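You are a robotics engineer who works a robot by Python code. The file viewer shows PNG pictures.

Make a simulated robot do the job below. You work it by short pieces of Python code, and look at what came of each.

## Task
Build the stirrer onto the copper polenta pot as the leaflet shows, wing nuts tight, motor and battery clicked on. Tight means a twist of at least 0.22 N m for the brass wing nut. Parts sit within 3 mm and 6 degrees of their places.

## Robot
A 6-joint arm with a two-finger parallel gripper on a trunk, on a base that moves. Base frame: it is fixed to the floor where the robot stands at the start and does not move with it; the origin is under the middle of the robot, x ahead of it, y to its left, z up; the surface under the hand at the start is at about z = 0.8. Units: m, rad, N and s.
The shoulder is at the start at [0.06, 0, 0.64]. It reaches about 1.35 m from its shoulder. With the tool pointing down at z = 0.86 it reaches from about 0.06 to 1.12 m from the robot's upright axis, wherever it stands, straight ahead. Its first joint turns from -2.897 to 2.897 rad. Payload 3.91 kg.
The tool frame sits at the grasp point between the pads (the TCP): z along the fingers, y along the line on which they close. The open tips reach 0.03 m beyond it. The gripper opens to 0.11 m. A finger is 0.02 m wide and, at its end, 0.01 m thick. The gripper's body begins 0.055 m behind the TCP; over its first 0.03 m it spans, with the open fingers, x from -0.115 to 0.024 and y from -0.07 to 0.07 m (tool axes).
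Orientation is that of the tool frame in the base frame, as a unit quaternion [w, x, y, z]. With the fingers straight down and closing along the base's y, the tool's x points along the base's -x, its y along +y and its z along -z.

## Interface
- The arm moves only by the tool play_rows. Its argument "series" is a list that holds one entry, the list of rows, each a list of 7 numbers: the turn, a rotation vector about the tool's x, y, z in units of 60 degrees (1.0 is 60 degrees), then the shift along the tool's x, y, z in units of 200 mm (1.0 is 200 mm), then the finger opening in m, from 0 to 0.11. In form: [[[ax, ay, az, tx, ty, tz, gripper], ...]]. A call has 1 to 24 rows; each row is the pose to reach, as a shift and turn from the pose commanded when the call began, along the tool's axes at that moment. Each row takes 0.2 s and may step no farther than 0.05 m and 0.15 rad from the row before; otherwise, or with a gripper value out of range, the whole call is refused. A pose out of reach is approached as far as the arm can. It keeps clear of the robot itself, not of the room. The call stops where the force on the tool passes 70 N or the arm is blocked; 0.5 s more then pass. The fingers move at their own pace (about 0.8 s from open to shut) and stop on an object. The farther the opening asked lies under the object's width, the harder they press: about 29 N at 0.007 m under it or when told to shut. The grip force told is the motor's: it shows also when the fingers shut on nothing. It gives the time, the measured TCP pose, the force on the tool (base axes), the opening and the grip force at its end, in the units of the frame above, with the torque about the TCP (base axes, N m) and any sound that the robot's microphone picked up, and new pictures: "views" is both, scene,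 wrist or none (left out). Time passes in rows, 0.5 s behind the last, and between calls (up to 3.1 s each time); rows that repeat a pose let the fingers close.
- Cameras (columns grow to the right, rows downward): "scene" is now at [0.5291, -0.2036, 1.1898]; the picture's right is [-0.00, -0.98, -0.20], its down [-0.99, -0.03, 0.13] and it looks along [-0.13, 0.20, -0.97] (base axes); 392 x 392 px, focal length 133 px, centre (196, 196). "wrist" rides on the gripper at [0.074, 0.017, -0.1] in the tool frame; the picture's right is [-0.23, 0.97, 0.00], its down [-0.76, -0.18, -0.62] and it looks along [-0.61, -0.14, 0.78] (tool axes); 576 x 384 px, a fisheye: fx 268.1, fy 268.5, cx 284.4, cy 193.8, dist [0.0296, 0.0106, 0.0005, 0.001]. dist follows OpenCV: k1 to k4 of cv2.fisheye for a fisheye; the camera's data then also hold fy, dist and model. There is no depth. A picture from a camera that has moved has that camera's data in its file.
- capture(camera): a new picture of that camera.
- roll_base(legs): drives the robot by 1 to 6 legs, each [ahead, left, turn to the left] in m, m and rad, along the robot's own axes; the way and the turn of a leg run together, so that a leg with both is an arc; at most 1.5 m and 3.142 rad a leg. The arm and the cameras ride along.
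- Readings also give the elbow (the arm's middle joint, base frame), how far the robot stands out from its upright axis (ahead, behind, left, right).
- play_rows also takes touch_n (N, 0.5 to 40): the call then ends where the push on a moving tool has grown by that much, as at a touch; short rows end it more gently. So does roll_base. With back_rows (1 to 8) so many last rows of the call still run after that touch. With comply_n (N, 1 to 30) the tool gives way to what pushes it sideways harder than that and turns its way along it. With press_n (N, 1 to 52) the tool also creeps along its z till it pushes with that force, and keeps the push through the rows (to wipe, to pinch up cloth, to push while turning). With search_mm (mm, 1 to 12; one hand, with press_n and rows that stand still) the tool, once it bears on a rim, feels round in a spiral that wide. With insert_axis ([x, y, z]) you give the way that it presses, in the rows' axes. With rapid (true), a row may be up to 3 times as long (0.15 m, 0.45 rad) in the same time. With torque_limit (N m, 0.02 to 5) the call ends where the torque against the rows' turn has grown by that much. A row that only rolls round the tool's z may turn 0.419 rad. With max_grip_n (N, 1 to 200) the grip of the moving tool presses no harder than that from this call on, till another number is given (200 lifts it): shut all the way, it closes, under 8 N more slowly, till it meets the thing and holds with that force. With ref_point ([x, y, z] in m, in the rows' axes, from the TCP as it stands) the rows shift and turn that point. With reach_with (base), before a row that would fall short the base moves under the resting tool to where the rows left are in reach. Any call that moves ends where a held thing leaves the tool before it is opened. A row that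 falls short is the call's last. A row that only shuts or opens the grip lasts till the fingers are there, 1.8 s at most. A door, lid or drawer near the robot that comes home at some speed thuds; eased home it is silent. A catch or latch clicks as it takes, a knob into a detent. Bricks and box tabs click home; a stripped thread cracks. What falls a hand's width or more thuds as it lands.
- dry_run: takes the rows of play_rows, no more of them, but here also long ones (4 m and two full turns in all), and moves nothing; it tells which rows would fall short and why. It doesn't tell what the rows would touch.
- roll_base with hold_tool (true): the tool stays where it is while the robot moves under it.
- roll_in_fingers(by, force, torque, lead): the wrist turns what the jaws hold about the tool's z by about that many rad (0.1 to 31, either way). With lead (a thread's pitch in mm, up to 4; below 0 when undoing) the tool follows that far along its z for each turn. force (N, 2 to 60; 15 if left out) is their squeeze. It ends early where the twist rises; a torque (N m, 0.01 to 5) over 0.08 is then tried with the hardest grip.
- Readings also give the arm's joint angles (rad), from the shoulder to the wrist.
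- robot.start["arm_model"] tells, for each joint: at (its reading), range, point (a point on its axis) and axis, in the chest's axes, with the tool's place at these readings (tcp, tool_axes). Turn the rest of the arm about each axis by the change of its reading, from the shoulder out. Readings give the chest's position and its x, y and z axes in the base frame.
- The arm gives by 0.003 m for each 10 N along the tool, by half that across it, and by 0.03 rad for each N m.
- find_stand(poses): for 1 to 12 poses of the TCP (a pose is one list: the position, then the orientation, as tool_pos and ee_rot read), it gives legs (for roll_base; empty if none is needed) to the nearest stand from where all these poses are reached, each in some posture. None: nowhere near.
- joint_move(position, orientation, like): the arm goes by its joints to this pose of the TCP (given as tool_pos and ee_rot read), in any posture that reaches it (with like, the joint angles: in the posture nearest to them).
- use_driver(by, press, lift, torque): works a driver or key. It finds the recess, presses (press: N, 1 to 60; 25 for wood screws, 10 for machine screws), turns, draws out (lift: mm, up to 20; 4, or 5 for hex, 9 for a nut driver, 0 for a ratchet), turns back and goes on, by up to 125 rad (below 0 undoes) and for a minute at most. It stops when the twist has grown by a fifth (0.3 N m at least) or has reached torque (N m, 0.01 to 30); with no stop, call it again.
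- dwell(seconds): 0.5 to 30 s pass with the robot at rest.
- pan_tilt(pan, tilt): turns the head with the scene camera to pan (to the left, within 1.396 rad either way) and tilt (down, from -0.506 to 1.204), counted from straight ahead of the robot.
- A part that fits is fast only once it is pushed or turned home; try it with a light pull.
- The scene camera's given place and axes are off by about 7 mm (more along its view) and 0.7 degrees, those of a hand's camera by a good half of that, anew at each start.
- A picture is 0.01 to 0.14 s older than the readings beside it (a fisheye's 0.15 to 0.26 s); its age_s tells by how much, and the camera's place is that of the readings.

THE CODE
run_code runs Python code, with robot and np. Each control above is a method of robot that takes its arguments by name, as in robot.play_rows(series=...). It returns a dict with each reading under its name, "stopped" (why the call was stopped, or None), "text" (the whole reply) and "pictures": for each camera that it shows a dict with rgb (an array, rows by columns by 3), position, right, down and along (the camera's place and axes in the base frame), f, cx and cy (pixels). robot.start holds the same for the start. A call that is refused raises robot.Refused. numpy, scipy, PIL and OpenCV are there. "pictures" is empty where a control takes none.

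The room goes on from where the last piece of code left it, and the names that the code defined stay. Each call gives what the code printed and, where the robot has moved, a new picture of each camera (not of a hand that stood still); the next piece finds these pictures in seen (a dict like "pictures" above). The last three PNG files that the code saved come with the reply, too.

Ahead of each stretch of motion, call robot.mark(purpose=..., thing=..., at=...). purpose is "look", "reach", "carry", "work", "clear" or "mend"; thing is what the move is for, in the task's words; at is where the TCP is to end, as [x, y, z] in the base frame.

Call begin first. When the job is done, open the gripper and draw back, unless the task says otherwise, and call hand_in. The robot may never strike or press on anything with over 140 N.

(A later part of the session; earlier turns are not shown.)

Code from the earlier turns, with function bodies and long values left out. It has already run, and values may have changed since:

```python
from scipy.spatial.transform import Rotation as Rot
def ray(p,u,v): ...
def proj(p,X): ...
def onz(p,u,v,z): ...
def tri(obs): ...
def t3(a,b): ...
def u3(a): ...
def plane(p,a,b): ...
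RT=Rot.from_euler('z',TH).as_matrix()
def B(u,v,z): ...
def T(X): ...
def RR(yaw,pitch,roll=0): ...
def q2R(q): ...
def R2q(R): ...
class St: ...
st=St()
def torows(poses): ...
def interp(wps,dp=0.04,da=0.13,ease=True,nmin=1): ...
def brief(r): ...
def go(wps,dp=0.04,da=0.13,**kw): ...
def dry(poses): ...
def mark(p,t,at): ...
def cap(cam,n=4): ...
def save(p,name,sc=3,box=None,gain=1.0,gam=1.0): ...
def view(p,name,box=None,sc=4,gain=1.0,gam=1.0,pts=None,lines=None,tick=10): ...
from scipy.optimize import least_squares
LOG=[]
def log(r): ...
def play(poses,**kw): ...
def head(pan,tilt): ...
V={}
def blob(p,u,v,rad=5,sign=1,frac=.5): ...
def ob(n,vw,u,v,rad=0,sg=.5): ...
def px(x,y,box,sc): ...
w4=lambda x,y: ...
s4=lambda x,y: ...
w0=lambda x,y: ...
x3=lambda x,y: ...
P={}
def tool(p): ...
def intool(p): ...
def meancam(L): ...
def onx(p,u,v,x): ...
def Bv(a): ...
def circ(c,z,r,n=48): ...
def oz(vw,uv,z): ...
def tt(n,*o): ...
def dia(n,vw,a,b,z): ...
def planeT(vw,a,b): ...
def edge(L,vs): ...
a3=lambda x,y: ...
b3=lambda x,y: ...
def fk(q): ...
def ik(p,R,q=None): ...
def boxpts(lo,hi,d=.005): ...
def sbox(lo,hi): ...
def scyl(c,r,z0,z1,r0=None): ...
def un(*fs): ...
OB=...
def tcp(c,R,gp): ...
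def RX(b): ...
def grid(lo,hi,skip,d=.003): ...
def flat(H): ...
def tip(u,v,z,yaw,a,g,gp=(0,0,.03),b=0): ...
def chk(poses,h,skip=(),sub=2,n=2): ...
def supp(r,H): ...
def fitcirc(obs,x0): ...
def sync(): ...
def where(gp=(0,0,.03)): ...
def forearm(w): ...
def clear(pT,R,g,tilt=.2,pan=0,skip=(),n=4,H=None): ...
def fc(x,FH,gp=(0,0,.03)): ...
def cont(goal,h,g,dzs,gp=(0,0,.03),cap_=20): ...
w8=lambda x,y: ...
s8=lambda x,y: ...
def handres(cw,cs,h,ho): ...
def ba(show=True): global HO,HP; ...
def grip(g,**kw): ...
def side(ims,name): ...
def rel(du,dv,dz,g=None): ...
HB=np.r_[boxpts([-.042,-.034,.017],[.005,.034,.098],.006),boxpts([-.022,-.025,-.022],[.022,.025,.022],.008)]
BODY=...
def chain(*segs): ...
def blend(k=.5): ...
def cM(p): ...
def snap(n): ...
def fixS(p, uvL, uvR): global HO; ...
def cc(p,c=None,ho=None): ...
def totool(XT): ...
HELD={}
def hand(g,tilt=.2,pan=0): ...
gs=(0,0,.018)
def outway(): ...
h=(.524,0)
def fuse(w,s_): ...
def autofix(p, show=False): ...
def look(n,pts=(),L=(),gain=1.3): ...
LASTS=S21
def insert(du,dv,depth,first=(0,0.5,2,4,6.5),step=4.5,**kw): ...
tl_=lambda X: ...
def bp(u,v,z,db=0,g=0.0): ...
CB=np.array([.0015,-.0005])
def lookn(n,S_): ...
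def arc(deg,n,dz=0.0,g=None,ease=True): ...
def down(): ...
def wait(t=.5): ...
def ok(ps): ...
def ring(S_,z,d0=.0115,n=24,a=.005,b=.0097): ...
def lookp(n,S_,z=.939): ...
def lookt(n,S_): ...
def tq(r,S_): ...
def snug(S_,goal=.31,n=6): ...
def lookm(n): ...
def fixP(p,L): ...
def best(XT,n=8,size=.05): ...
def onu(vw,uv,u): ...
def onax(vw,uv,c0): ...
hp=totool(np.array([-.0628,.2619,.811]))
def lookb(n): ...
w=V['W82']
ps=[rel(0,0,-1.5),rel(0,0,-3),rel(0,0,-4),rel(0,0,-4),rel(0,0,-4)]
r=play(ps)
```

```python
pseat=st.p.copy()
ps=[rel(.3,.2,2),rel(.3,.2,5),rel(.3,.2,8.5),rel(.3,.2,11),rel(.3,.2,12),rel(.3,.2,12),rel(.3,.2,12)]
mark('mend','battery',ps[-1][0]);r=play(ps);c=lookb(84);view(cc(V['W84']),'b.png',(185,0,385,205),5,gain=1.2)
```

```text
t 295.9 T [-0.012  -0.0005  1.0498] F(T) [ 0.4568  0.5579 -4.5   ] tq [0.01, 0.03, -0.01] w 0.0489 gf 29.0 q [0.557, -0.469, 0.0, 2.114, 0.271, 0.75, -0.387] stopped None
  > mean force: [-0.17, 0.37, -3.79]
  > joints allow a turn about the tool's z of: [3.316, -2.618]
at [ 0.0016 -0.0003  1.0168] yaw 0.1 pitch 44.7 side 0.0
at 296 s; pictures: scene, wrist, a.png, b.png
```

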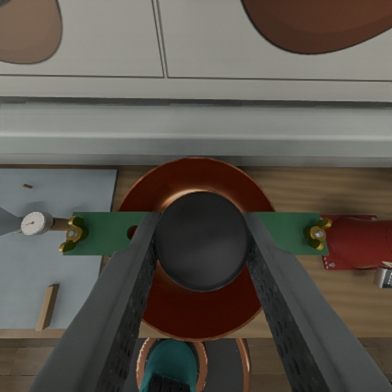

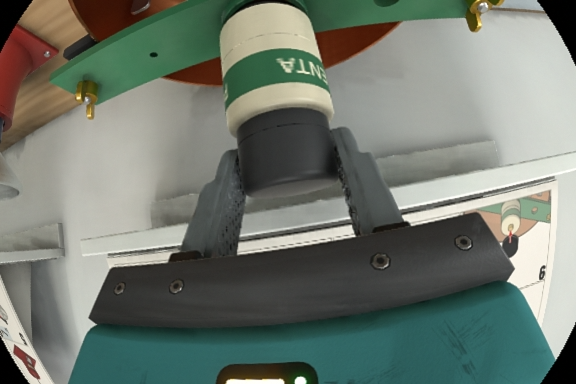

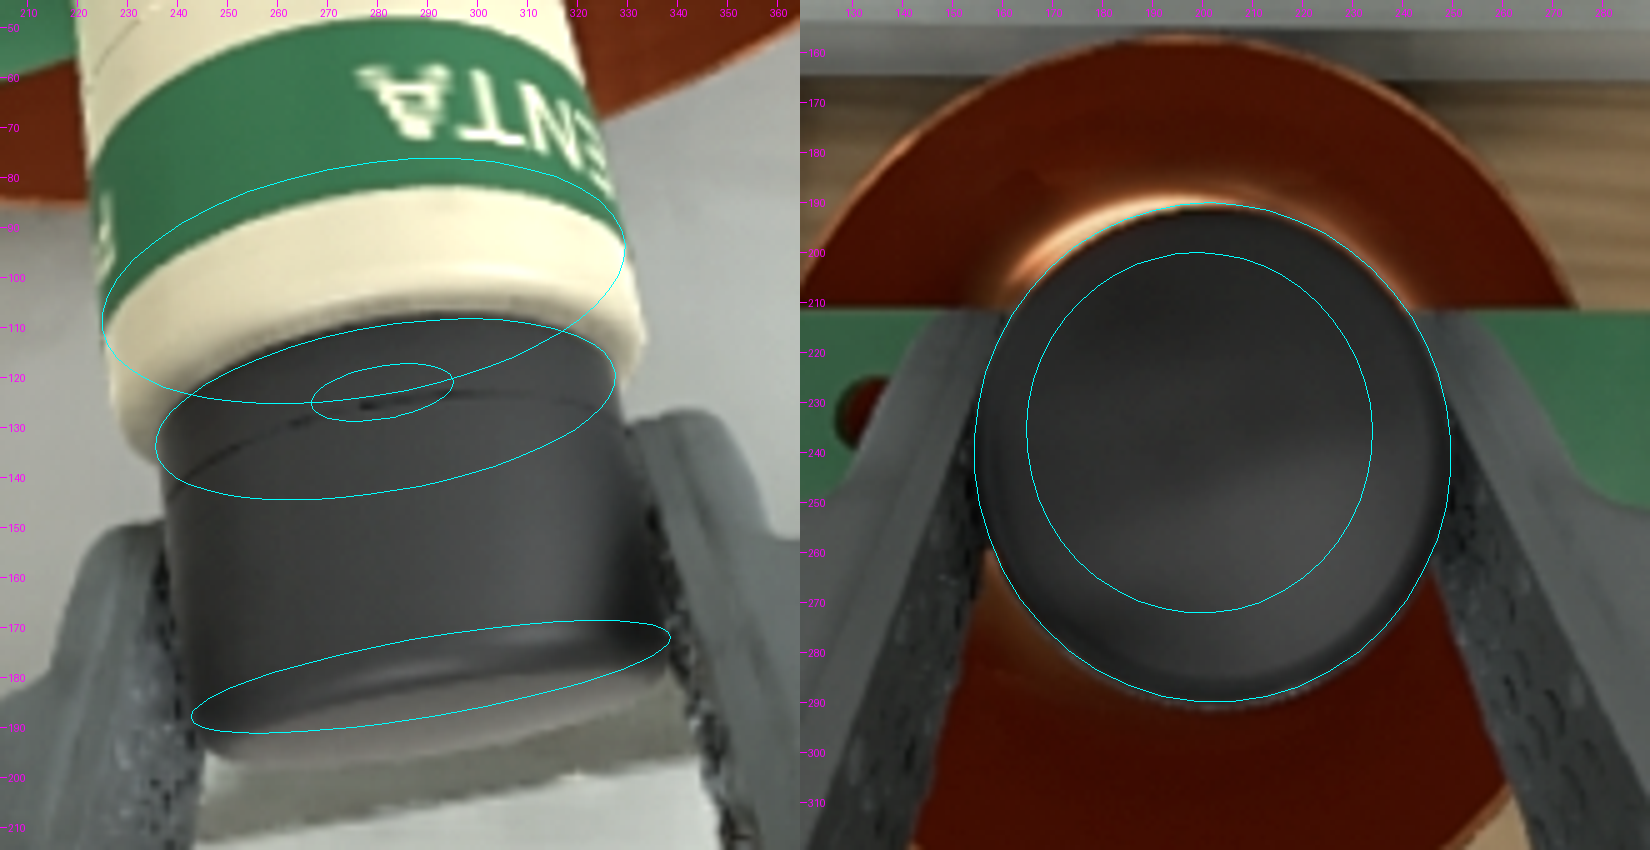

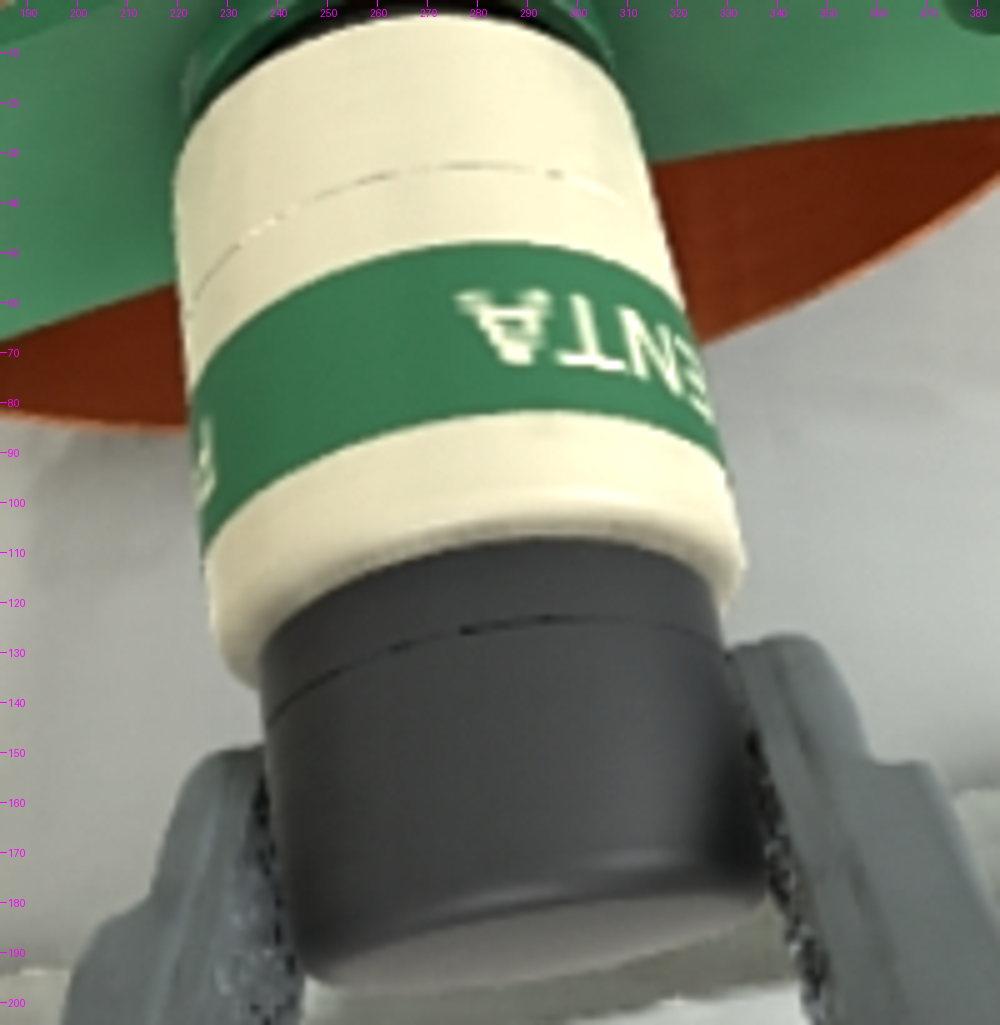

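```python
print(LOG[-1].keys())
for l in LOG[-24:]:
    F=RT.T@np.array(l.get('mean force',l['ft_force']));F1=RT.T@np.array(l['ft_force']);tq=RT.T@np.array(l['torque']);p=T(np.array(l['tool_pos']));M=tq+np.cross(p-np.array([CB[0],CB[1],.935]),F)
    print(l['time_s'],p,'F',F.round(1),'m' if 'mean force' in l else ' ',F1.round(1),'M',M.round(2),l['width'],l.get('heard'),str(l['stopped'])[:20])
```

```text
dict_keys(['stopped', 'time_s', 'tool_pos', 'ee_rot', 'ft_force', 'mean force', 'torque', 'width', 'grip_force', 'joint angles', 'elbow', "joints allow a turn about the tool's z of", 'robot x, y, heading', 'stands out', 'chest position', 'chest axes', 'head pan, tilt'])
244.1 [0.0259 0.4397 0.8687] F [ 0.3 -1.  -0.7]   [ 0.3 -1.  -0.7] M [-0.37  0.01 -0.15] 0.0339 None None
246.6 [0.0302 0.4366 0.844 ] F [-1.1 -0.   0.7]   [-1.1 -0.   0.7] M [0.29 0.08 0.51] 0.0339 None None
247.9 [0.03   0.4365 0.8444] F [ 0.1 -0.2  0.4] m [ 0.1  0.  -0.6] M [ 0.12 -0.02 -0.04] 0.0212 None None
252.6 [-0.0085 -0.0013  0.9979] F [-0.2 -1.5 -0.2]   [-0.2 -1.5 -0.2] M [ 0.09 -0.03  0.01] 0.0212 None None
255.8 [-0.0098 -0.001   0.9737] F [ 0.  -0.7  0.1]   [ 0.  -0.7  0.1] M [ 0.03 -0.01  0.03] 0.0212 None None
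256.6 [-0.0098 -0.0009  0.9739] F [ 0.3 -0.2 -0.2] m [-0.3  0.2  0.6] M [0.02 0.   0.01] 0.03 None None
260.4 [-0.1038  0.4125  0.8835] F [ 0.3 -0.2 -0.2]   [ 0.3 -0.2 -0.2] M [-0.09 -0.02 -0.1 ] 0.0754 None None
262.7 [-0.066   0.4123  0.867 ] F [0.6 0.8 0.7] m [0.4 0.7 0.7] M [ 0.35 -0.   -0.29] 0.0573 None None
267.1 [-0.0063 -0.0012  1.0206] F [ 0.2 -0.6 -3.1]   [ 0.2 -0.6 -3.1] M [ 0.06 -0.01  0.01] 0.0573 None None
270.9 [-0.0069  0.0005  0.9915] F [-2.3 -0.2 -6.8]   [-2.3 -0.2 -6.8] M [ 0.03 -0.21  0.05] 0.0573 snap stopped in row 13: t
272.3 [-0.0071  0.0006  0.9914] F [ 2.7 -0.6  9.1]   [ 2.7 -0.6  9.1] M [0.04 0.19 0.05] 0.0573 None None
273.7 [-0.0072  0.0005  0.9914] F [ 4.  -0.7  2.2] m [ 4.2 -0.8  2.4] M [0.05 0.13 0.06] 0.0573 None None
275.3 [-0.0078  0.      0.9936] F [-0.1 -0.2 -5.9] m [-0.1  0.5 -3.5] M [ 0.02 -0.03 -0.03] 0.0575 pop None
276.3 [-0.0065 -0.0001  1.0065] F [ 0.5  0.1 -2.6]   [ 0.5  0.1 -2.6] M [-0.01  0.04 -0.01] 0.0575 None None
279.1 [-0.0066 -0.0004  0.9904] F [ 3.4 -1.3 13.1] m [ 3.6 -1.9 13.3] M [0.1  0.16 0.03] 0.0572 snap None
280.6 [-0.0062 -0.0004  0.9905] F [-1.9 -1.2 -9.2] m [-3.1 -1.6 -9.9] M [ 0.1  -0.12  0.04] 0.0573 None None
281.7 [-0.0072  0.0001  0.9891] F [-0.  -0.4 -0.3] m [-0.2 -0.3 -0.7] M [ 0.   -0.02  0.  ] 0.0744 None None
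284.8 [-0.096   0.2621  0.8694] F [0.  0.  1.4]   [0.  0.  1.4] M [0.32 0.19 0.  ] 0.0685 None None
286.4 [-0.0787  0.2611  0.8423] F [-0.4 -0.   0.4]   [-0.4 -0.   0.4] M [0.07 0.09 0.13] 0.0685 None None
287.3 [-0.0771  0.261   0.843 ] F [-0.3 -0.   0.4] m [ 0.1  0.  -0.3] M [0.09 0.06 0.05] 0.0489 None None
290.7 [-0.0123  0.0006  1.0534] F [-0.1 -0.2 -1.8]   [-0.1 -0.2 -1.8] M [ 0.06 -0.01 -0.01] 0.0489 None None
293.3 [-0.0116 -0.0003  1.0407] F [ 0.2 -1.5 -7.7]   [ 0.2 -1.5 -7.7] M [ 0.13  0.01 -0.01] 0.0489 snap stopped in row 8: th
294.4 [-0.0132 -0.0004  1.0409] F [2.3 1.8 2.9] m [2.7 2.1 3.8] M [-0.14  0.17  0.  ] 0.0489 pop None
295.9 [-0.012  -0.0005  1.0498] F [-0.3  0.3 -3.8] m [ 0.5  0.6 -4.5] M [-0.03 -0.05 -0.01] 0.0489 None None
at 296 s; pictures: none, as the robot has not moved
```

```python
import cv2
def hit(vw,uv,pl):
    c=cc(vw);d=RT.T@ray(c,*uv);o=T(c['position']);k={'u':0,'z':2}[pl[0]];return o+d*(pl[1]-o[k])/d[k]
def track(a,b,uv,guess,win=15):
    ga,gb=[cv2.GaussianBlur(cv2.cvtColor(p['rgb'].astype(np.uint8),cv2.COLOR_RGB2GRAY),(0,0),.7) for p in(a,b)]
    k=4;ta=cv2.resize(cv2.getRectSubPix(ga.astype(np.float32),(win,win),tuple(map(float,uv))),None,fx=k,fy=k,interpolation=cv2.INTER_CUBIC)
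    tb=cv2.resize(cv2.getRectSubPix(gb.astype(np.float32),(win+8,win+8),tuple(map(float,guess))),None,fx=k,fy=k,interpolation=cv2.INTER_CUBIC)
    m=cv2.matchTemplate(tb,ta,cv2.TM_CCOEFF_NORMED);j,i=np.unravel_index(m.argmax(),m.shape)
    sx=sy=0
    if 0<i<m.shape[1]-1 and 0<j<m.shape[0]-1:
        sx=.5*(m[j,i-1]-m[j,i+1])/(m[j,i-1]-2*m[j,i]+m[j,i+1]);sy=.5*(m[j-1,i]-m[j+1,i])/(m[j-1,i]-2*m[j,i]+m[j+1,i])
    return np.array(guess)+(np.array([i+sx,j+sy])-4*k)/k,m.max()
FW=[((151,64),('z',.934)),((85,106),('z',.949)),((489,16),('z',.949)),((478,35),('z',.954)),((87,123),('z',.954)),((49,90),('z',.934)),((44,59),('z',.81)),((551,245),('u',.10)),((513,220),('u',.095)),((557,190),('u',.085)),((392,12),('z',.934)),((82,251),('u',.043))]
FS=[((65,235),('z',.949)),((328,235),('z',.949)),((54,252),('z',.955)),((337,223),('z',.955)),((28,224),('z',.9015)),((21,184),('z',.82)),((131,234),('z',.934)),((47,288),('z',.82)),((334,268),('z',.81)),((114,168),('z',.811))]
def relpose(n0,n1):
    obs=[]
    for k,Fs in(('W',FW),('S',FS)):
        a,b=V[k+str(n0)],V[k+str(n1)]
        for uv,pl in Fs:
            X=Bv(hit(a,uv,pl));q,sc=track(a,b,uv,proj(cc(b),X))
            if sc>.8:obs.append((cc(a),X,q,k))
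    c0=B(CB[0],CB[1],.935)
    def f(x):
        R=Rot.from_rotvec(RT@x[3:6]).as_matrix();t=RT@x[:3]
        return np.concatenate([proj(c,c0+R.T@(X-t-c0))-q+(x[6:8] if k=='S' else 0) for c,X,q,k in obs]+[x[6:8]*.7])
    o=least_squares(f,np.zeros(8),loss='soft_l1',f_scale=.3,x_scale=[1e-3]*6+[1,1])
    print(n0,n1,len(obs),'bottom shift mm',(o.x[:3]*1e3).round(2),'rot deg',np.degrees(o.x[3:6]).round(2),'grip shift',((o.x[:3]+np.cross(o.x[3:6],[0,0,.092]))*1e3).round(2),'head',o.x[6:].round(2),'rms',o.fun.std().round(2))
    print('  in hand',[(track(V['W%d'%n0],V['W%d'%n1],q,q)[0]-q).round(2).tolist() for q in((286,65),(305,66),(337,128),(232,151))],[(track(V['S%d'%n0],V['S%d'%n1],q,q)[0]-q).round(2).tolist() for q in((148,213),(256,213))])
    return o.x
relpose(82,83);relpose(82,84);relpose(82,81);
```

```text
82 83 22 bottom shift mm [ 0.11  0.05 -0.11] rot deg [ 0.18 -0.27  0.05] grip shift [-0.33 -0.24 -0.11] head [-0.14  0.06] rms 0.42
  in hand [[0.02, -0.01], [0.01, -0.04], [0.05, -0.01], [-0.08, 0.07]] [[-0.15, 0.22], [-0.36, 0.18]]
82 84 22 bottom shift mm [-1.31 -0.82  9.07] rot deg [0.11 0.07 0.04] grip shift [-1.2  -0.99  9.07] head [-0.01  0.35] rms 0.79
  in hand [[0.19, -0.07], [0.1, -0.09], [0.02, -0.0], [0.01, 0.0]] [[0.38, 0.44], [-0.76, 0.41]]
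82 81 20 bottom shift mm [-0.75  0.45 12.09] rot deg [ 0.14 -0.08  0.08] grip shift [-0.89  0.22 12.09] head [-0.08  0.24] rms 0.76
  in hand [[-4.0, 2.0], [0.25, 4.0], [0.0, -0.03], [0.03, -0.0]] [[1.05, 0.98], [-0.23, 1.11]]
at 296 s; pictures: none, as the robot has not moved
```

```python
phang=st.p.copy()
ps=[rel(1.0,.8,-.5),rel(1.1,.85,-2.5),rel(1.1,.85,-5),rel(1.2,.85,-7.5),rel(1.45,.85,-10),rel(1.7,.85,-12),rel(1.85,.85,-13.3)]+[rel(1.9,.85,-14)]*4
mark('mend','motor',ps[-1][0]);r=play(ps)
def mom():
    l=st.r;F=RT.T@np.array(l.get('mean force',l['ft_force']));tq=RT.T@np.array(l['torque']);p=T(np.array(l['tool_pos']));print('F',F.round(1),'M',(tq+np.cross(p-np.array([CB[0],CB[1],.935]),F)).round(2))
mom();c=lookb(85);relpose(82,85);
```

```text
t 298.2 T [-0.0128  0.0004  1.0394] F(T) [-1.5167 -1.1957  6.4   ] tq [-0.04, -0.04, -0.05] w 0.0488 gf 29.0 q [0.553, -0.469, 0.0, 2.131, 0.272, 0.724, -0.391] stopped None
  > mean force: [-0.81, -0.72, 6.07]
  > joints allow a turn about the tool's z of: [3.316, -2.618]
  > heard: snap
F [-0.6 -0.9  6.1] M [ 0.08 -0.02 -0.04]
at [0.0019 0.0004 1.0076] yaw 0.2 pitch 45.3 side -0.2
82 85 22 bottom shift mm [ 0.14 -0.01  0.11] rot deg [-0.01 -0.21 -0.02] grip shift [-0.21  0.01  0.11] head [0.01 0.22] rms 0.16
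  in hand [[-0.06, -0.23], [-0.05, -0.22], [-0.0, 0.0], [-0.04, 0.02]] [[-0.25, 0.43], [-0.54, 0.37]]
at 298 s; pictures: scene, wrist, a.png
```

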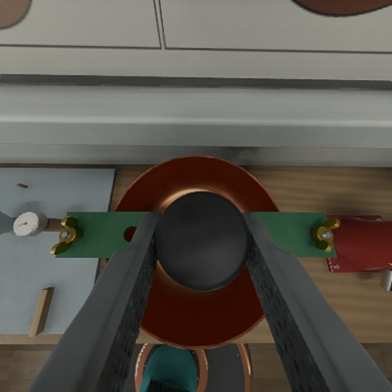

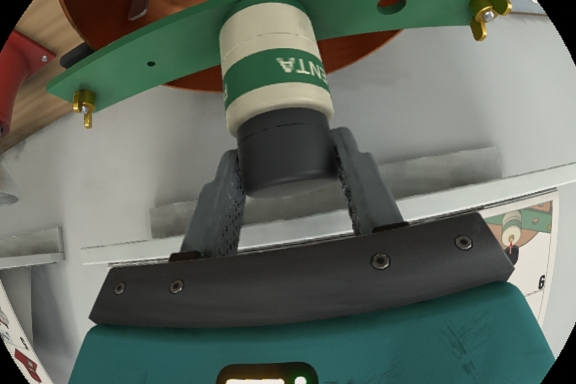

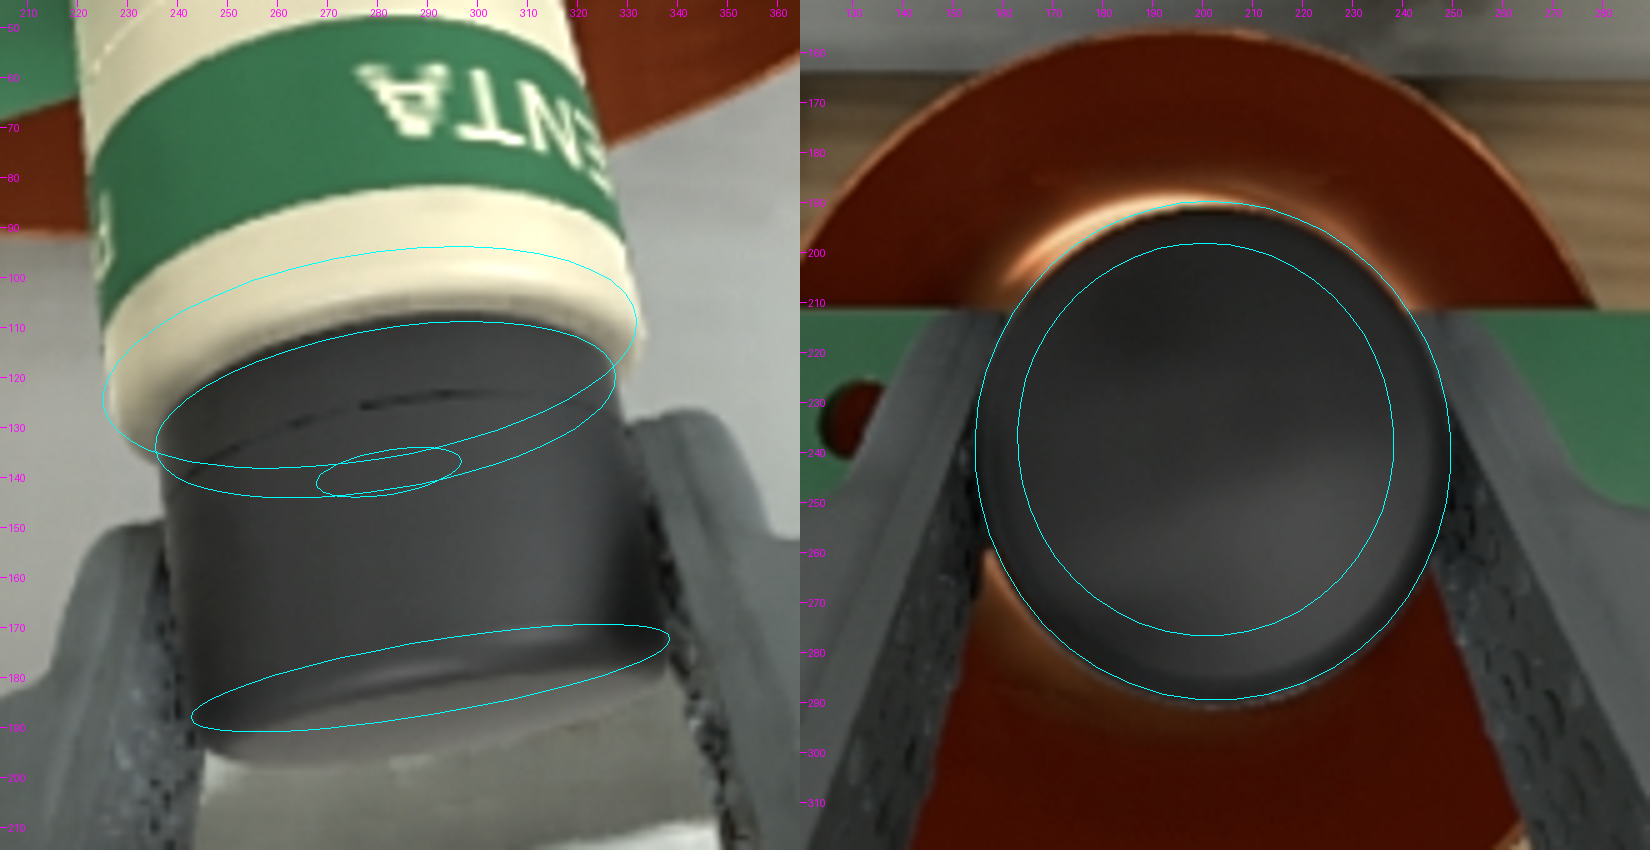

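```python
ps=[rel(-.3,-.08,1.5),rel(-.6,-.15,3.1)]+[rel(-.85,-.2,4.4)]*4
mark('work','motor',ps[-1][0]);r=play(ps);mom();snap(86);V['S86']['ho']=LASTS['ho'];relpose(82,86);
```

```text
t 299.5 T [-0.0127  0.0004  1.0394] F(T) [-0.7809 -0.8662  0.    ] tq [-0.07, 0.02, -0.07] w 0.0488 gf 28.3 q [0.553, -0.469, 0.0, 2.131, 0.271, 0.73, -0.387] stopped None
  > mean force: [0.16, -1.5, -0.49]
  > joints allow a turn about the tool's z of: [3.316, -2.618]
F [ 0.6 -1.4 -0.5] M [ 0.07  0.05 -0.05]
82 86 22 bottom shift mm [-0.21  0.1   0.1 ] rot deg [-0.01  0.05 -0.03] grip shift [-0.13  0.12  0.1 ] head [0.03 0.29] rms 0.32
  in hand [[-0.09, -0.29], [-0.1, -0.25], [0.03, 0.0], [-0.03, 0.03]] [[0.08, 0.25], [-0.26, 0.19]]
at 300 s; pictures: scene, wrist
```

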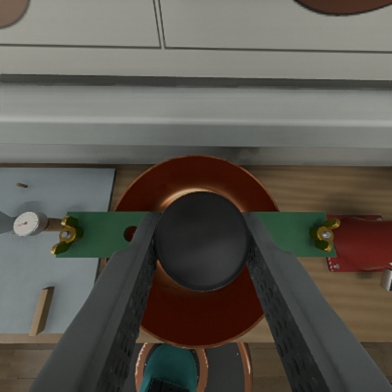

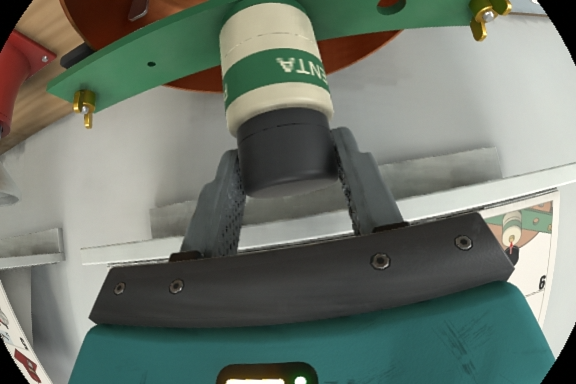

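```python
ps=[rel(-.1,-.12,1.2)]+[rel(-.2,-.25,2.3)]*4
mark('work','motor',ps[-1][0]);r=play(ps);mom();snap(87);V['S87']['ho']=LASTS['ho'];relpose(82,87);
```

```text
t 300.6 T [-0.0124  0.0003  1.0399] F(T) [-2.4438 -1.5837 -9.4   ] tq [0.03, 0.2, 0.01] w 0.0488 gf 28.6 q [0.552, -0.468, 0.0, 2.126, 0.265, 0.738, -0.384] stopped None
  > mean force: [-2.17, -0.91, -8.86]
  > joints allow a turn about the tool's z of: [3.316, -2.618]
F [-1.8 -1.5 -8.9] M [ 0.12 -0.11  0.03]
82 87 22 bottom shift mm [-0.86 -0.01  0.31] rot deg [0.1  0.42 0.01] grip shift [-0.18 -0.16  0.31] head [0.01 0.28] rms 0.2
  in hand [[-0.16, -0.76], [-0.31, -0.77], [-0.04, 0.0], [-0.03, 0.02]] [[-0.02, -0.51], [-0.11, -0.2]]
at 301 s; pictures: scene, wrist
```

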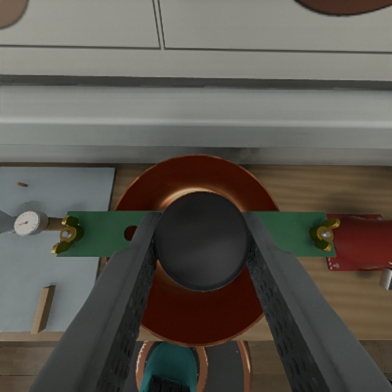

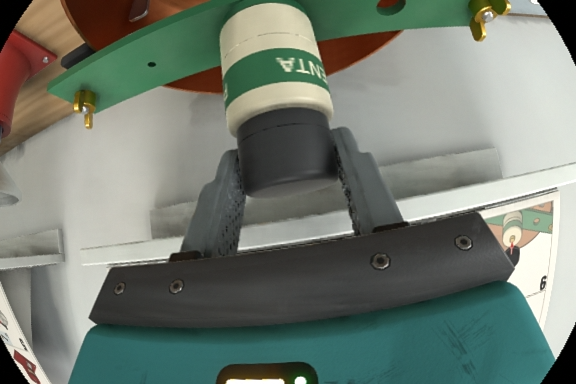

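```python
mark('clear','battery',st.p);r=grip(.066);HELD.clear();OB['batt']=scyl(CB,.025,1.006,1.040)
w,s=snap(88);where(gs);view(cc(w),'b.png',(185,0,385,225),4,gain=1.2)
```

```text
t 301.6 T [-0.0114  0.0008  1.0423] F(T) [-0.3825 -0.1169  0.6   ] tq [0.01, 0.02, -0.01] w 0.0653 gf 0.1 q [0.552, -0.466, 0.0, 2.124, 0.262, 0.74, -0.38] stopped None
  > mean force: [0.06, -0.52, -0.32]
  > joints allow a turn about the tool's z of: [3.316, -2.618]
at [0.0007 0.0007 1.0291] yaw 0.2 pitch 44.4 side -0.2
at 302 s; pictures: scene, wrist, b.png
```

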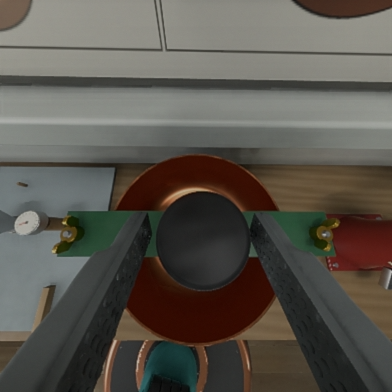

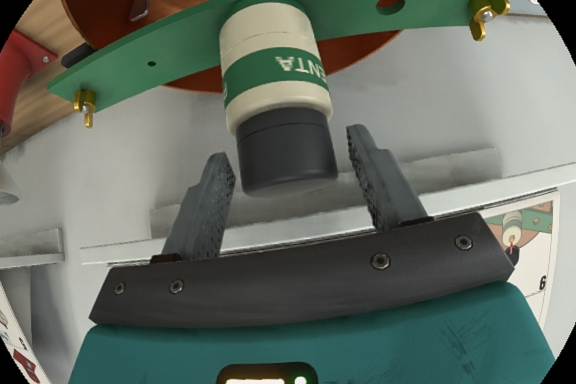

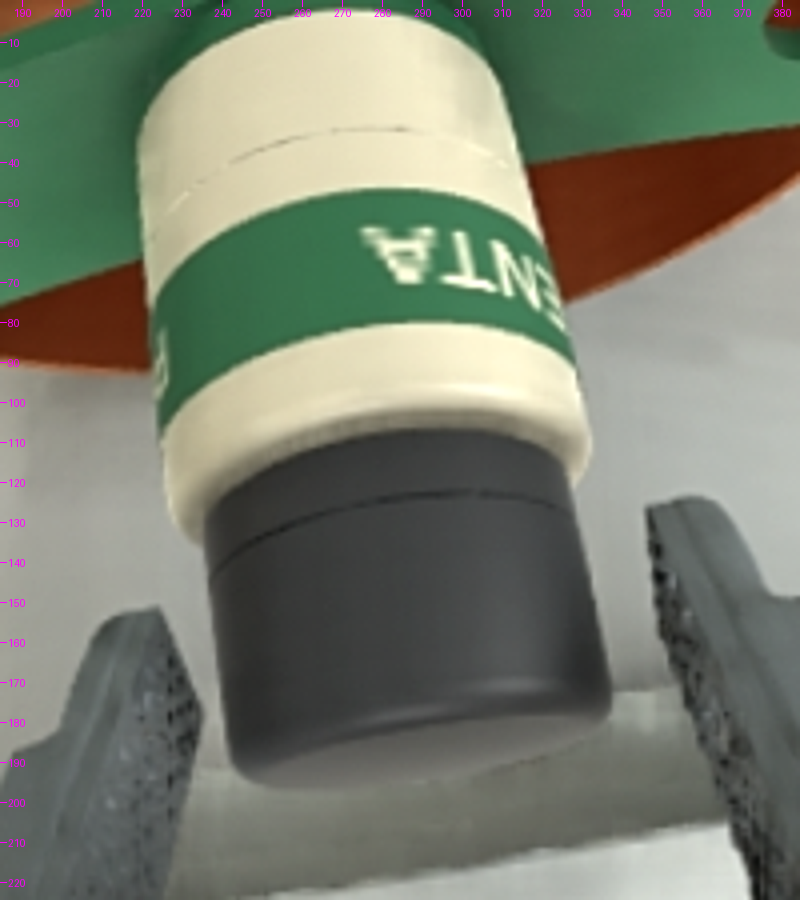

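```python
th=P['thermo'];fu=P['funnel'];HT=np.array([.002,-.0838]);HF=np.array([.002,.0838])
OB['thermo']=un(scyl(th,.019,.889,.902),scyl(th,.012,.811,.889));OB['funnel']=un(scyl(fu,.0295,.87,.891),scyl(fu,.022,.85,.87),scyl(fu,.017,.811,.85))
for a in(40,45):
  for y in(0,15,25,35):
    o=[]
    for nm,q in(('pick',(th[0],th[1],.8955)),('lift',(th[0],th[1],.975)),('above',(*HT,1.02)),('mid',(*HT,.985)),('place',(*HT,.95))):
        p_=tip(*q,y,a,.052,gs);o.append((nm,clear(T(p_[0]),p_[1],p_[2],*h,skip=(('fing','thermo'),('fing','bridge')),n=1)[0]))
    print(a,y,o)
for a in(40,45):
  for y in(0,-15,-25,-35):
    o=[]
    for nm,q in(('pick',(fu[0],fu[1],.885)),('lift',(fu[0],fu[1],.92)),('above',(*HF,1.012)),('place',(*HF,.982))):
        p_=tip(*q,y,a,.072,gs);o.append((nm,clear(T(p_[0]),p_[1],p_[2],*h,skip=(('fing','funnel'),('fing','bridge')),n=1)[0]))
    print(a,y,o)
```

```text
40 0 [('pick', (13.4, 'head', 'shelf')), ('lift', (0.2, 'head', 'shelf')), ('above', (17.4, 'fing', 'batt')), ('mid', (12.0, 'head', 'shelf')), ('place', (11.4, 'fing', 'nutR'))]
40 15 [('pick', (5.3, 'head', 'shelf')), ('lift', (-6.6, 'head', 'shelf')), ('above', (18.4, 'fing', 'motor')), ('mid', (4.2, 'head', 'shelf')), ('place', (6.2, 'fing', 'nutR'))]
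40 25 [('pick', (1.7, 'head', 'shelf')), ('lift', (-4.1, 'head', 'shelf')), ('above', (19.2, 'fing', 'batt')), ('mid', (0.4, 'head', 'shelf')), ('place', (3.4, 'fing', 'nutR'))]
40 35 [('pick', (1.7, 'head', 'shelf')), ('lift', (-1.8, 'head', 'shelf')), ('above', (20.6, 'fing', 'batt')), ('mid', (-2.2, 'head', 'shelf')), ('place', (1.9, 'head', 'shelf'))]
45 0 [('pick', (26.4, 'head', 'shelf')), ('lift', (6.1, 'head', 'shelf')), ('above', (17.6, 'fing', 'batt')), ('mid', (13.1, 'fing', 'motor')), ('place', (11.5, 'fing', 'nutR'))]
45 15 [('pick', (18.1, 'head', 'shelf')), ('lift', (-0.5, 'head', 'shelf')), ('above', (18.3, 'fing', 'motor')), ('mid', (10.9, 'head', 'shelf')), ('place', (6.2, 'fing', 'nutR'))]
45 25 [('pick', (8.2, 'body', 'bridge')), ('lift', (-4.3, 'head', 'shelf')), ('above', (19.1, 'fing', 'batt')), ('mid', (6.6, 'head', 'shelf')), ('place', (3.0, 'fing', 'nutR'))]
45 35 [('pick', (2.4, 'body', 'bridge')), ('lift', (-2.3, 'head', 'shelf')), ('above', (20.5, 'fing', 'batt')), ('mid', (3.4, 'head', 'shelf')), ('place', (2.5, 'fing', 'nutR'))]
40 0 [('pick', (30.7, 'fing', 'thermo')), ('lift', (35.7, 'fing', 'thermo')), ('above', (8.5, 'fing', 'batt')), ('place', (4.0, 'fing', 'motor'))]
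40 -15 [('pick', (34.0, 'fing', 'thermo')), ('lift', (36.1, 'fing', 'thermo')), ('above', (7.7, 'fing', 'motor')), ('place', (4.2, 'head', 'shelf'))]
40 -25 [('pick', (34.1, 'fing', 'thermo')), ('lift', (36.7, 'fing', 'thermo')), ('above', (8.7, 'fing', 'motor')), ('place', (0.4, 'head', 'shelf'))]
40 -35 [('pick', (36.7, 'fing', 'thermo')), ('lift', (39.2, 'fing', 'thermo')), ('above', (11.8, 'fing', 'motor')), ('place', (-2.2, 'head', 'shelf'))]
45 0 [('pick', (30.7, 'fing', 'thermo')), ('lift', (35.7, 'fing', 'thermo')), ('above', (8.7, 'fing', 'batt')), ('place', (4.2, 'fing', 'motor'))]
45 -15 [('pick', (33.8, 'fing', 'thermo')), ('lift', (36.2, 'fing', 'thermo')), ('above', (7.9, 'fing', 'motor')), ('place', (6.5, 'fing', 'motor'))]
45 -25 [('pick', (33.7, 'fing', 'thermo')), ('lift', (37.2, 'fing', 'thermo')), ('above', (9.3, 'fing', 'motor')), ('place', (6.6, 'head', 'shelf'))]
45 -35 [('pick', (36.4, 'fing', 'thermo')), ('lift', (39.6, 'fing', 'thermo')), ('above', (12.3, 'fing', 'motor')), ('place', (3.4, 'head', 'shelf'))]
at 302 s; pictures: none, as the robot has not moved
```

```python
gt=(0,0,.019)
for a in(50,55,60):
  for y in(-8,0,8):
    o=[]
    for nm,q in(('pick',(th[0],th[1],.8955)),('l1',(th[0],th[1],.94)),('lift',(th[0],th[1],.975)),('above',(*HT,1.02)),('mid',(*HT,.985)),('place',(*HT,.951))):
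        p_=tip(*q,y,a,.048,gt);o.append((nm,clear(T(p_[0]),p_[1],p_[2],*h,skip=(('fing','thermo'),('fing','bridge')),n=1)[0]))
    print(a,y,o)
for a in(50,55,60):
  for y in(-15,-25,-35):
    o=[]
    for nm,q in(('pick',(fu[0],fu[1],.885)),('lift',(fu[0],fu[1],.92)),('above',(*HF,1.012)),('place',(*HF,.982))):
        p_=tip(*q,y,a,.068,gt);o.append((nm,clear(T(p_[0]),p_[1],p_[2],*h,skip=(('fing','funnel'),('fing','bridge')),n=2 if nm=='place' else 1)))
    print(a,y,o)
print(BODY.min(0),BODY.max(0),HB.min(0),HB.max(0))
```

```text
50 -8 [('pick', (33.4, 'fing', 'funnel')), ('l1', (26.5, 'head', 'shelf')), ('lift', (16.4, 'head', 'shelf')), ('above', (18.4, 'fing', 'batt')), ('mid', (13.9, 'fing', 'motor')), ('place', (13.9, 'fing', 'motor'))]
50 0 [('pick', (37.0, 'fing', 'funnel')), ('l1', (24.4, 'head', 'shelf')), ('lift', (14.0, 'head', 'shelf')), ('above', (19.9, 'fing', 'motor')), ('mid', (15.5, 'fing', 'motor')), ('place', (14.1, 'fing', 'nutR'))]
50 8 [('pick', (28.4, 'body', 'bridge')), ('l1', (19.9, 'head', 'shelf')), ('lift', (9.4, 'head', 'shelf')), ('above', (19.9, 'fing', 'motor')), ('mid', (18.1, 'fing', 'motor')), ('place', (10.7, 'fing', 'nutR'))]
55 -8 [('pick', (33.0, 'fing', 'funnel')), ('l1', (34.7, 'head', 'shelf')), ('lift', (23.5, 'head', 'shelf')), ('above', (18.4, 'fing', 'batt')), ('mid', (13.9, 'fing', 'motor')), ('place', (13.9, 'fing', 'motor'))]
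55 0 [('pick', (37.0, 'fing', 'funnel')), ('l1', (32.7, 'head', 'shelf')), ('lift', (21.2, 'head', 'shelf')), ('above', (20.0, 'fing', 'motor')), ('mid', (15.8, 'fing', 'motor')), ('place', (14.3, 'fing', 'nutR'))]
55 8 [('pick', (28.4, 'body', 'bridge')), ('l1', (28.3, 'head', 'shelf')), ('lift', (16.6, 'head', 'shelf')), ('above', (19.7, 'fing', 'motor')), ('mid', (18.8, 'fing', 'motor')), ('place', (10.6, 'fing', 'nutR'))]
60 -8 [('pick', (32.7, 'fing', 'funnel')), ('l1', (42.3, 'head', 'shelf')), ('lift', (30.8, 'head', 'shelf')), ('above', (18.4, 'fing', 'batt')), ('mid', (13.9, 'fing', 'motor')), ('place', (13.9, 'fing', 'motor'))]
60 0 [('pick', (37.0, 'fing', 'funnel')), ('l1', (40.4, 'head', 'shelf')), ('lift', (28.5, 'head', 'shelf')), ('above', (20.1, 'fing', 'motor')), ('mid', (16.1, 'fing', 'motor')), ('place', (14.3, 'fing', 'nutR'))]
60 8 [('pick', (28.5, 'body', 'bridge')), ('l1', (36.2, 'head', 'shelf')), ('lift', (23.8, 'head', 'shelf')), ('above', (19.6, 'fing', 'motor')), ('mid', (19.1, 'fing', 'motor')), ('place', (10.6, 'fing', 'nutR'))]
50 -15 [('pick', [(35.6, 'fing', 'thermo')]), ('lift', [(38.3, 'fing', 'thermo')]), ('above', [(10.1, 'fing', 'motor')]), ('place', [(8.6, 'fing', 'motor'), (12.5, 'fing', 'nutL')])]
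50 -25 [('pick', [(35.6, 'fing', 'thermo')]), ('lift', [(39.8, 'fing', 'thermo')]), ('above', [(11.7, 'fing', 'motor')]), ('place', [(8.9, 'fing', 'motor'), (13.7, 'head', 'shelf')])]
50 -35 [('pick', [(38.0, 'fing', 'thermo')]), ('lift', [(42.2, 'fing', 'thermo')]), ('above', [(14.9, 'fing', 'motor')]), ('place', [(9.9, 'head', 'shelf'), (12.2, 'fing', 'motor')])]
55 -15 [('pick', [(35.5, 'fing', 'thermo')]), ('lift', [(38.3, 'fing', 'thermo')]), ('above', [(10.2, 'fing', 'motor')]), ('place', [(8.6, 'fing', 'motor'), (13.2, 'fing', 'nutL')])]
55 -25 [('pick', [(35.5, 'fing', 'thermo')]), ('lift', [(40.0, 'fing', 'thermo')]), ('above', [(12.1, 'fing', 'motor')]), ('place', [(9.0, 'fing', 'motor'), (17.0, 'fing', 'nutL')])]
55 -35 [('pick', [(38.0, 'fing', 'thermo')]), ('lift', [(42.8, 'fing', 'thermo')]), ('above', [(15.6, 'fing', 'motor')]), ('place', [(12.3, 'fing', 'motor'), (15.8, 'head', 'shelf')])]
60 -15 [('pick', [(35.5, 'fing', 'thermo')]), ('lift', [(38.1, 'fing', 'thermo')]), ('above', [(10.2, 'fing', 'motor')]), ('place', [(8.7, 'fing', 'motor'), (13.7, 'fing', 'nutL')])]
60 -25 [('pick', [(35.6, 'fing', 'thermo')]), ('lift', [(40.1, 'fing', 'thermo')]), ('above', [(12.1, 'fing', 'motor')]), ('place', [(9.1, 'fing', 'motor'), (16.9, 'fing', 'nutL')])]
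60 -35 [('pick', [(38.1, 'fing', 'thermo')]), ('lift', [(43.3, 'fing', 'thermo')]), ('above', [(16.0, 'fing', 'motor')]), ('place', [(12.4, 'fing', 'motor'), (20.2, 'fing', 'nutL')])]
[-0.085 -0.056 -0.152] [ 0.033  0.056 -0.055] [-0.042 -0.034 -0.022] [0.022 0.034 0.098]
at 302 s; pictures: none, as the robot has not moved
```

```python
ps=interp([tip(-.052,.0005,1.045,0,47,.066,gt),tip(-.066,.04,1.045,0,49,.062,gt),tip(-.06,.19,1.005,0,54,.055,gt),tip(-.04,.255,.95,0,55,.052,gt),tip(th[0]-.022,th[1],.913,0,55,.052,gt)],dp=.034)
m=chk(ps,h);print(ok(ps))
```

```text
13 rows; clearance [(7.2, 'fing', 'batt', 0), (11.0, 'fing', 'thermo', 12), (12.2, 'fing', 'motor', 0), (35.2, 'fing', 'nutL', 9), (36.2, 'fing', 'bridge', 9)]
True
at 302 s; pictures: scene, wrist
```

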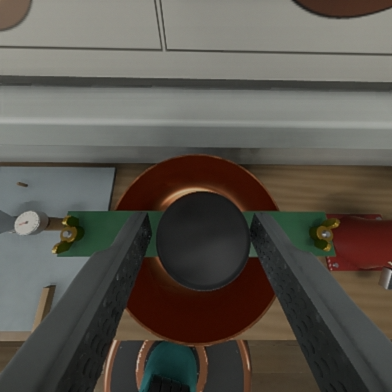

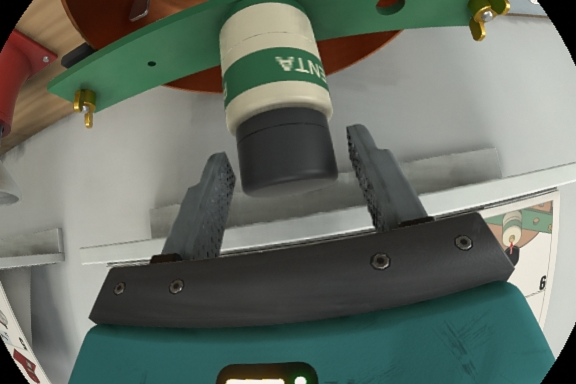

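```python
mark('reach','thermometer',ps[-1][0]);r=play(ps);print([l for l in wait()['text'].split('\n') if 'heard' in l]);w,s=snap(89);where(gt);s['ho']=LASTS['ho']
L=[circ(th,z,.01875) for z in(.8897,.9015)]+[circ(th,z,.01175) for z in(.8793,.811)]
view(cc(w),'a.png',(200,0,400,220),4.5,lines=L,tick=20);view(cc(s),'b.png',(120,110,280,270),6,lines=L[:2],tick=20)
```

```text
t 304.8 T [-0.0225  0.2622  0.926 ] F(T) [ 0.0079  0.3161 -0.7   ] tq [-0.01, -0.02, 0.05] w 0.0537 gf 0.0 q [-0.278, -0.415, 0.0, 2.361, -1.012, 0.553, 1.297] stopped None
  > joints allow a turn about the tool's z of: [1.745, -4.189]
[]
at [-0.0079  0.2617  0.9149] yaw -0.6 pitch 55.1 side 0.5
at 305 s; pictures: scene, wrist, a.png, b.png
```

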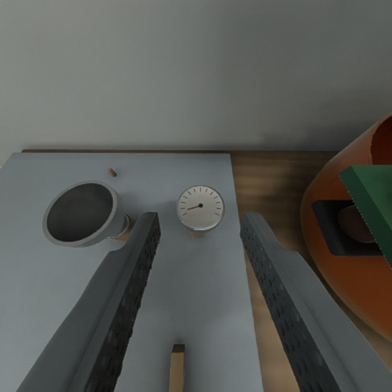

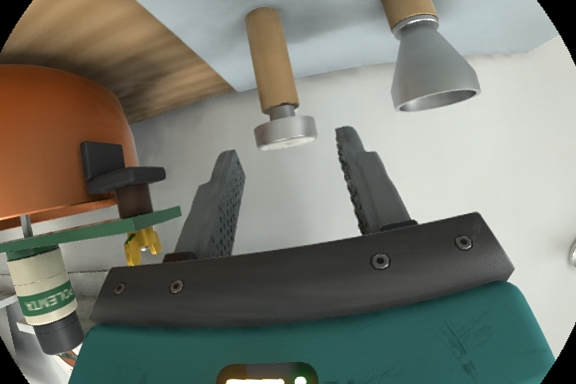

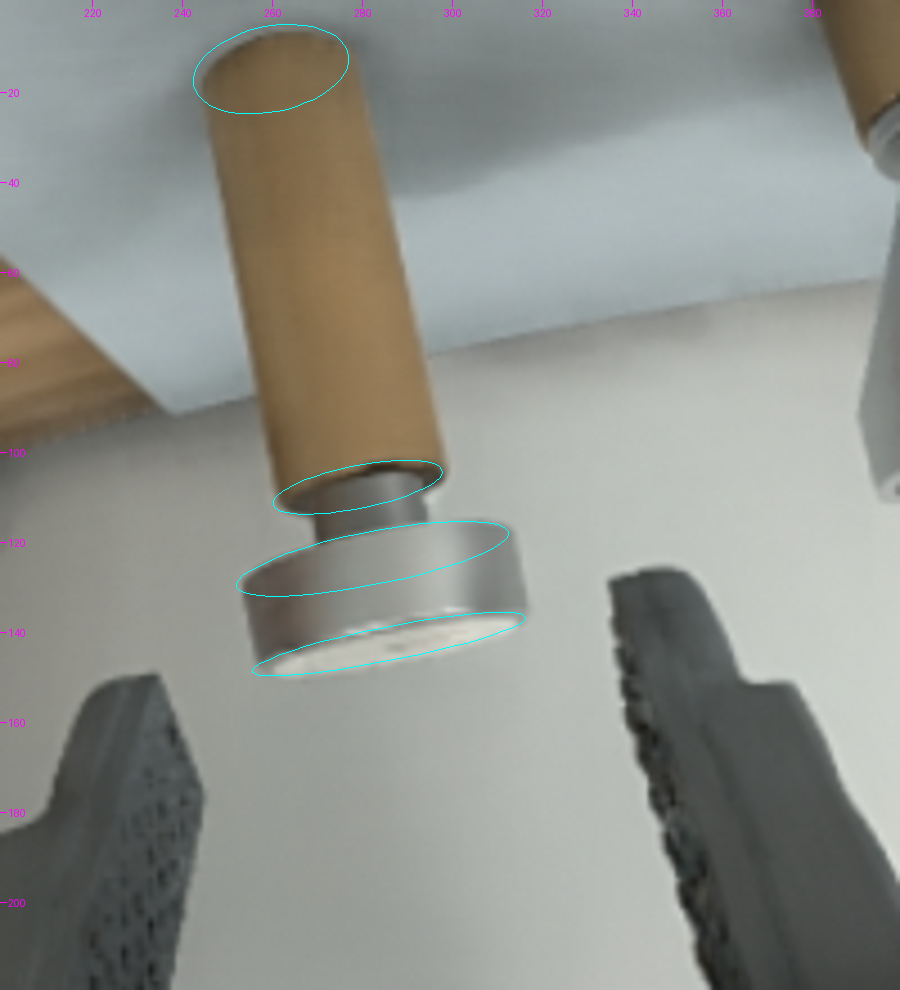

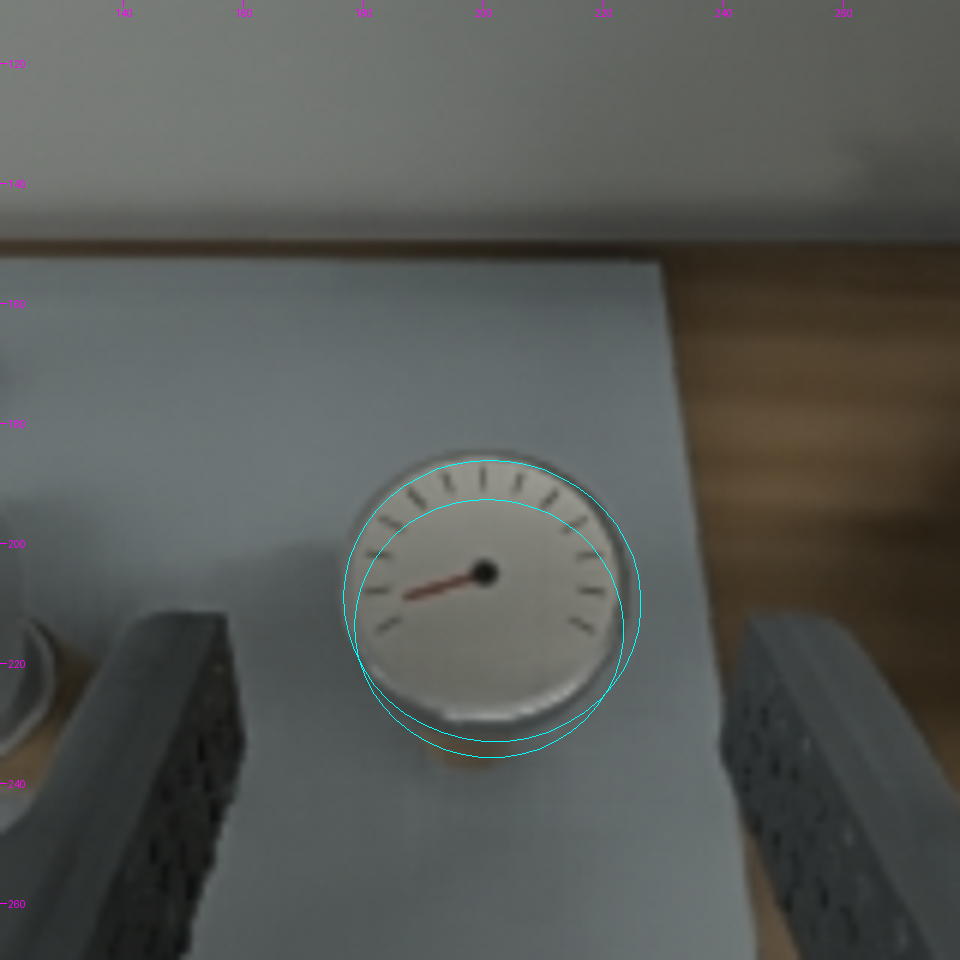

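```python
bS=(120,110);bW=(200,0)
print(fixS(s,px(225,614,bS,6),px(749,616,bS,6)))
d=tt('dial',(s,px(485,573,bS,6)),(w,px(400,647,bW,4.5)))
d2=tt('dial',(s,px(485,578,bS,6)),(w,px((258+528)/2,(673+615)/2,bW,4.5)))
print(oz(w,px((202+352)/2,(90+58)/2,bW,4.5),.811))
L=[circ(fu,z,r_) for z,r_ in((.8905,.0295),(.8905,.026),(.8797,.0295),(.8374,.017))]
side([view(cc(w),'a.png',(360,0,500,130),6,lines=L,tick=20),view(cc(s),'a.png',(25,150,155,280),6,lines=L[:2],tick=20)],'a.png')
view(cc(w),'b.png',(0,130,200,384),4.5,tick=0).rotate(180).save('b.png')
```

```text
[-0.0021 -0.0036]
dial [0.0171 0.2616 0.9017] [[-0.4, -0.0], [-0.5, 0.1]]
dial [0.0165 0.2612 0.9012] [[0.1, 0.0], [0.1, -0.0]]
[0.0159 0.2614 0.811 ]
at 305 s; pictures: a.png, b.png
```

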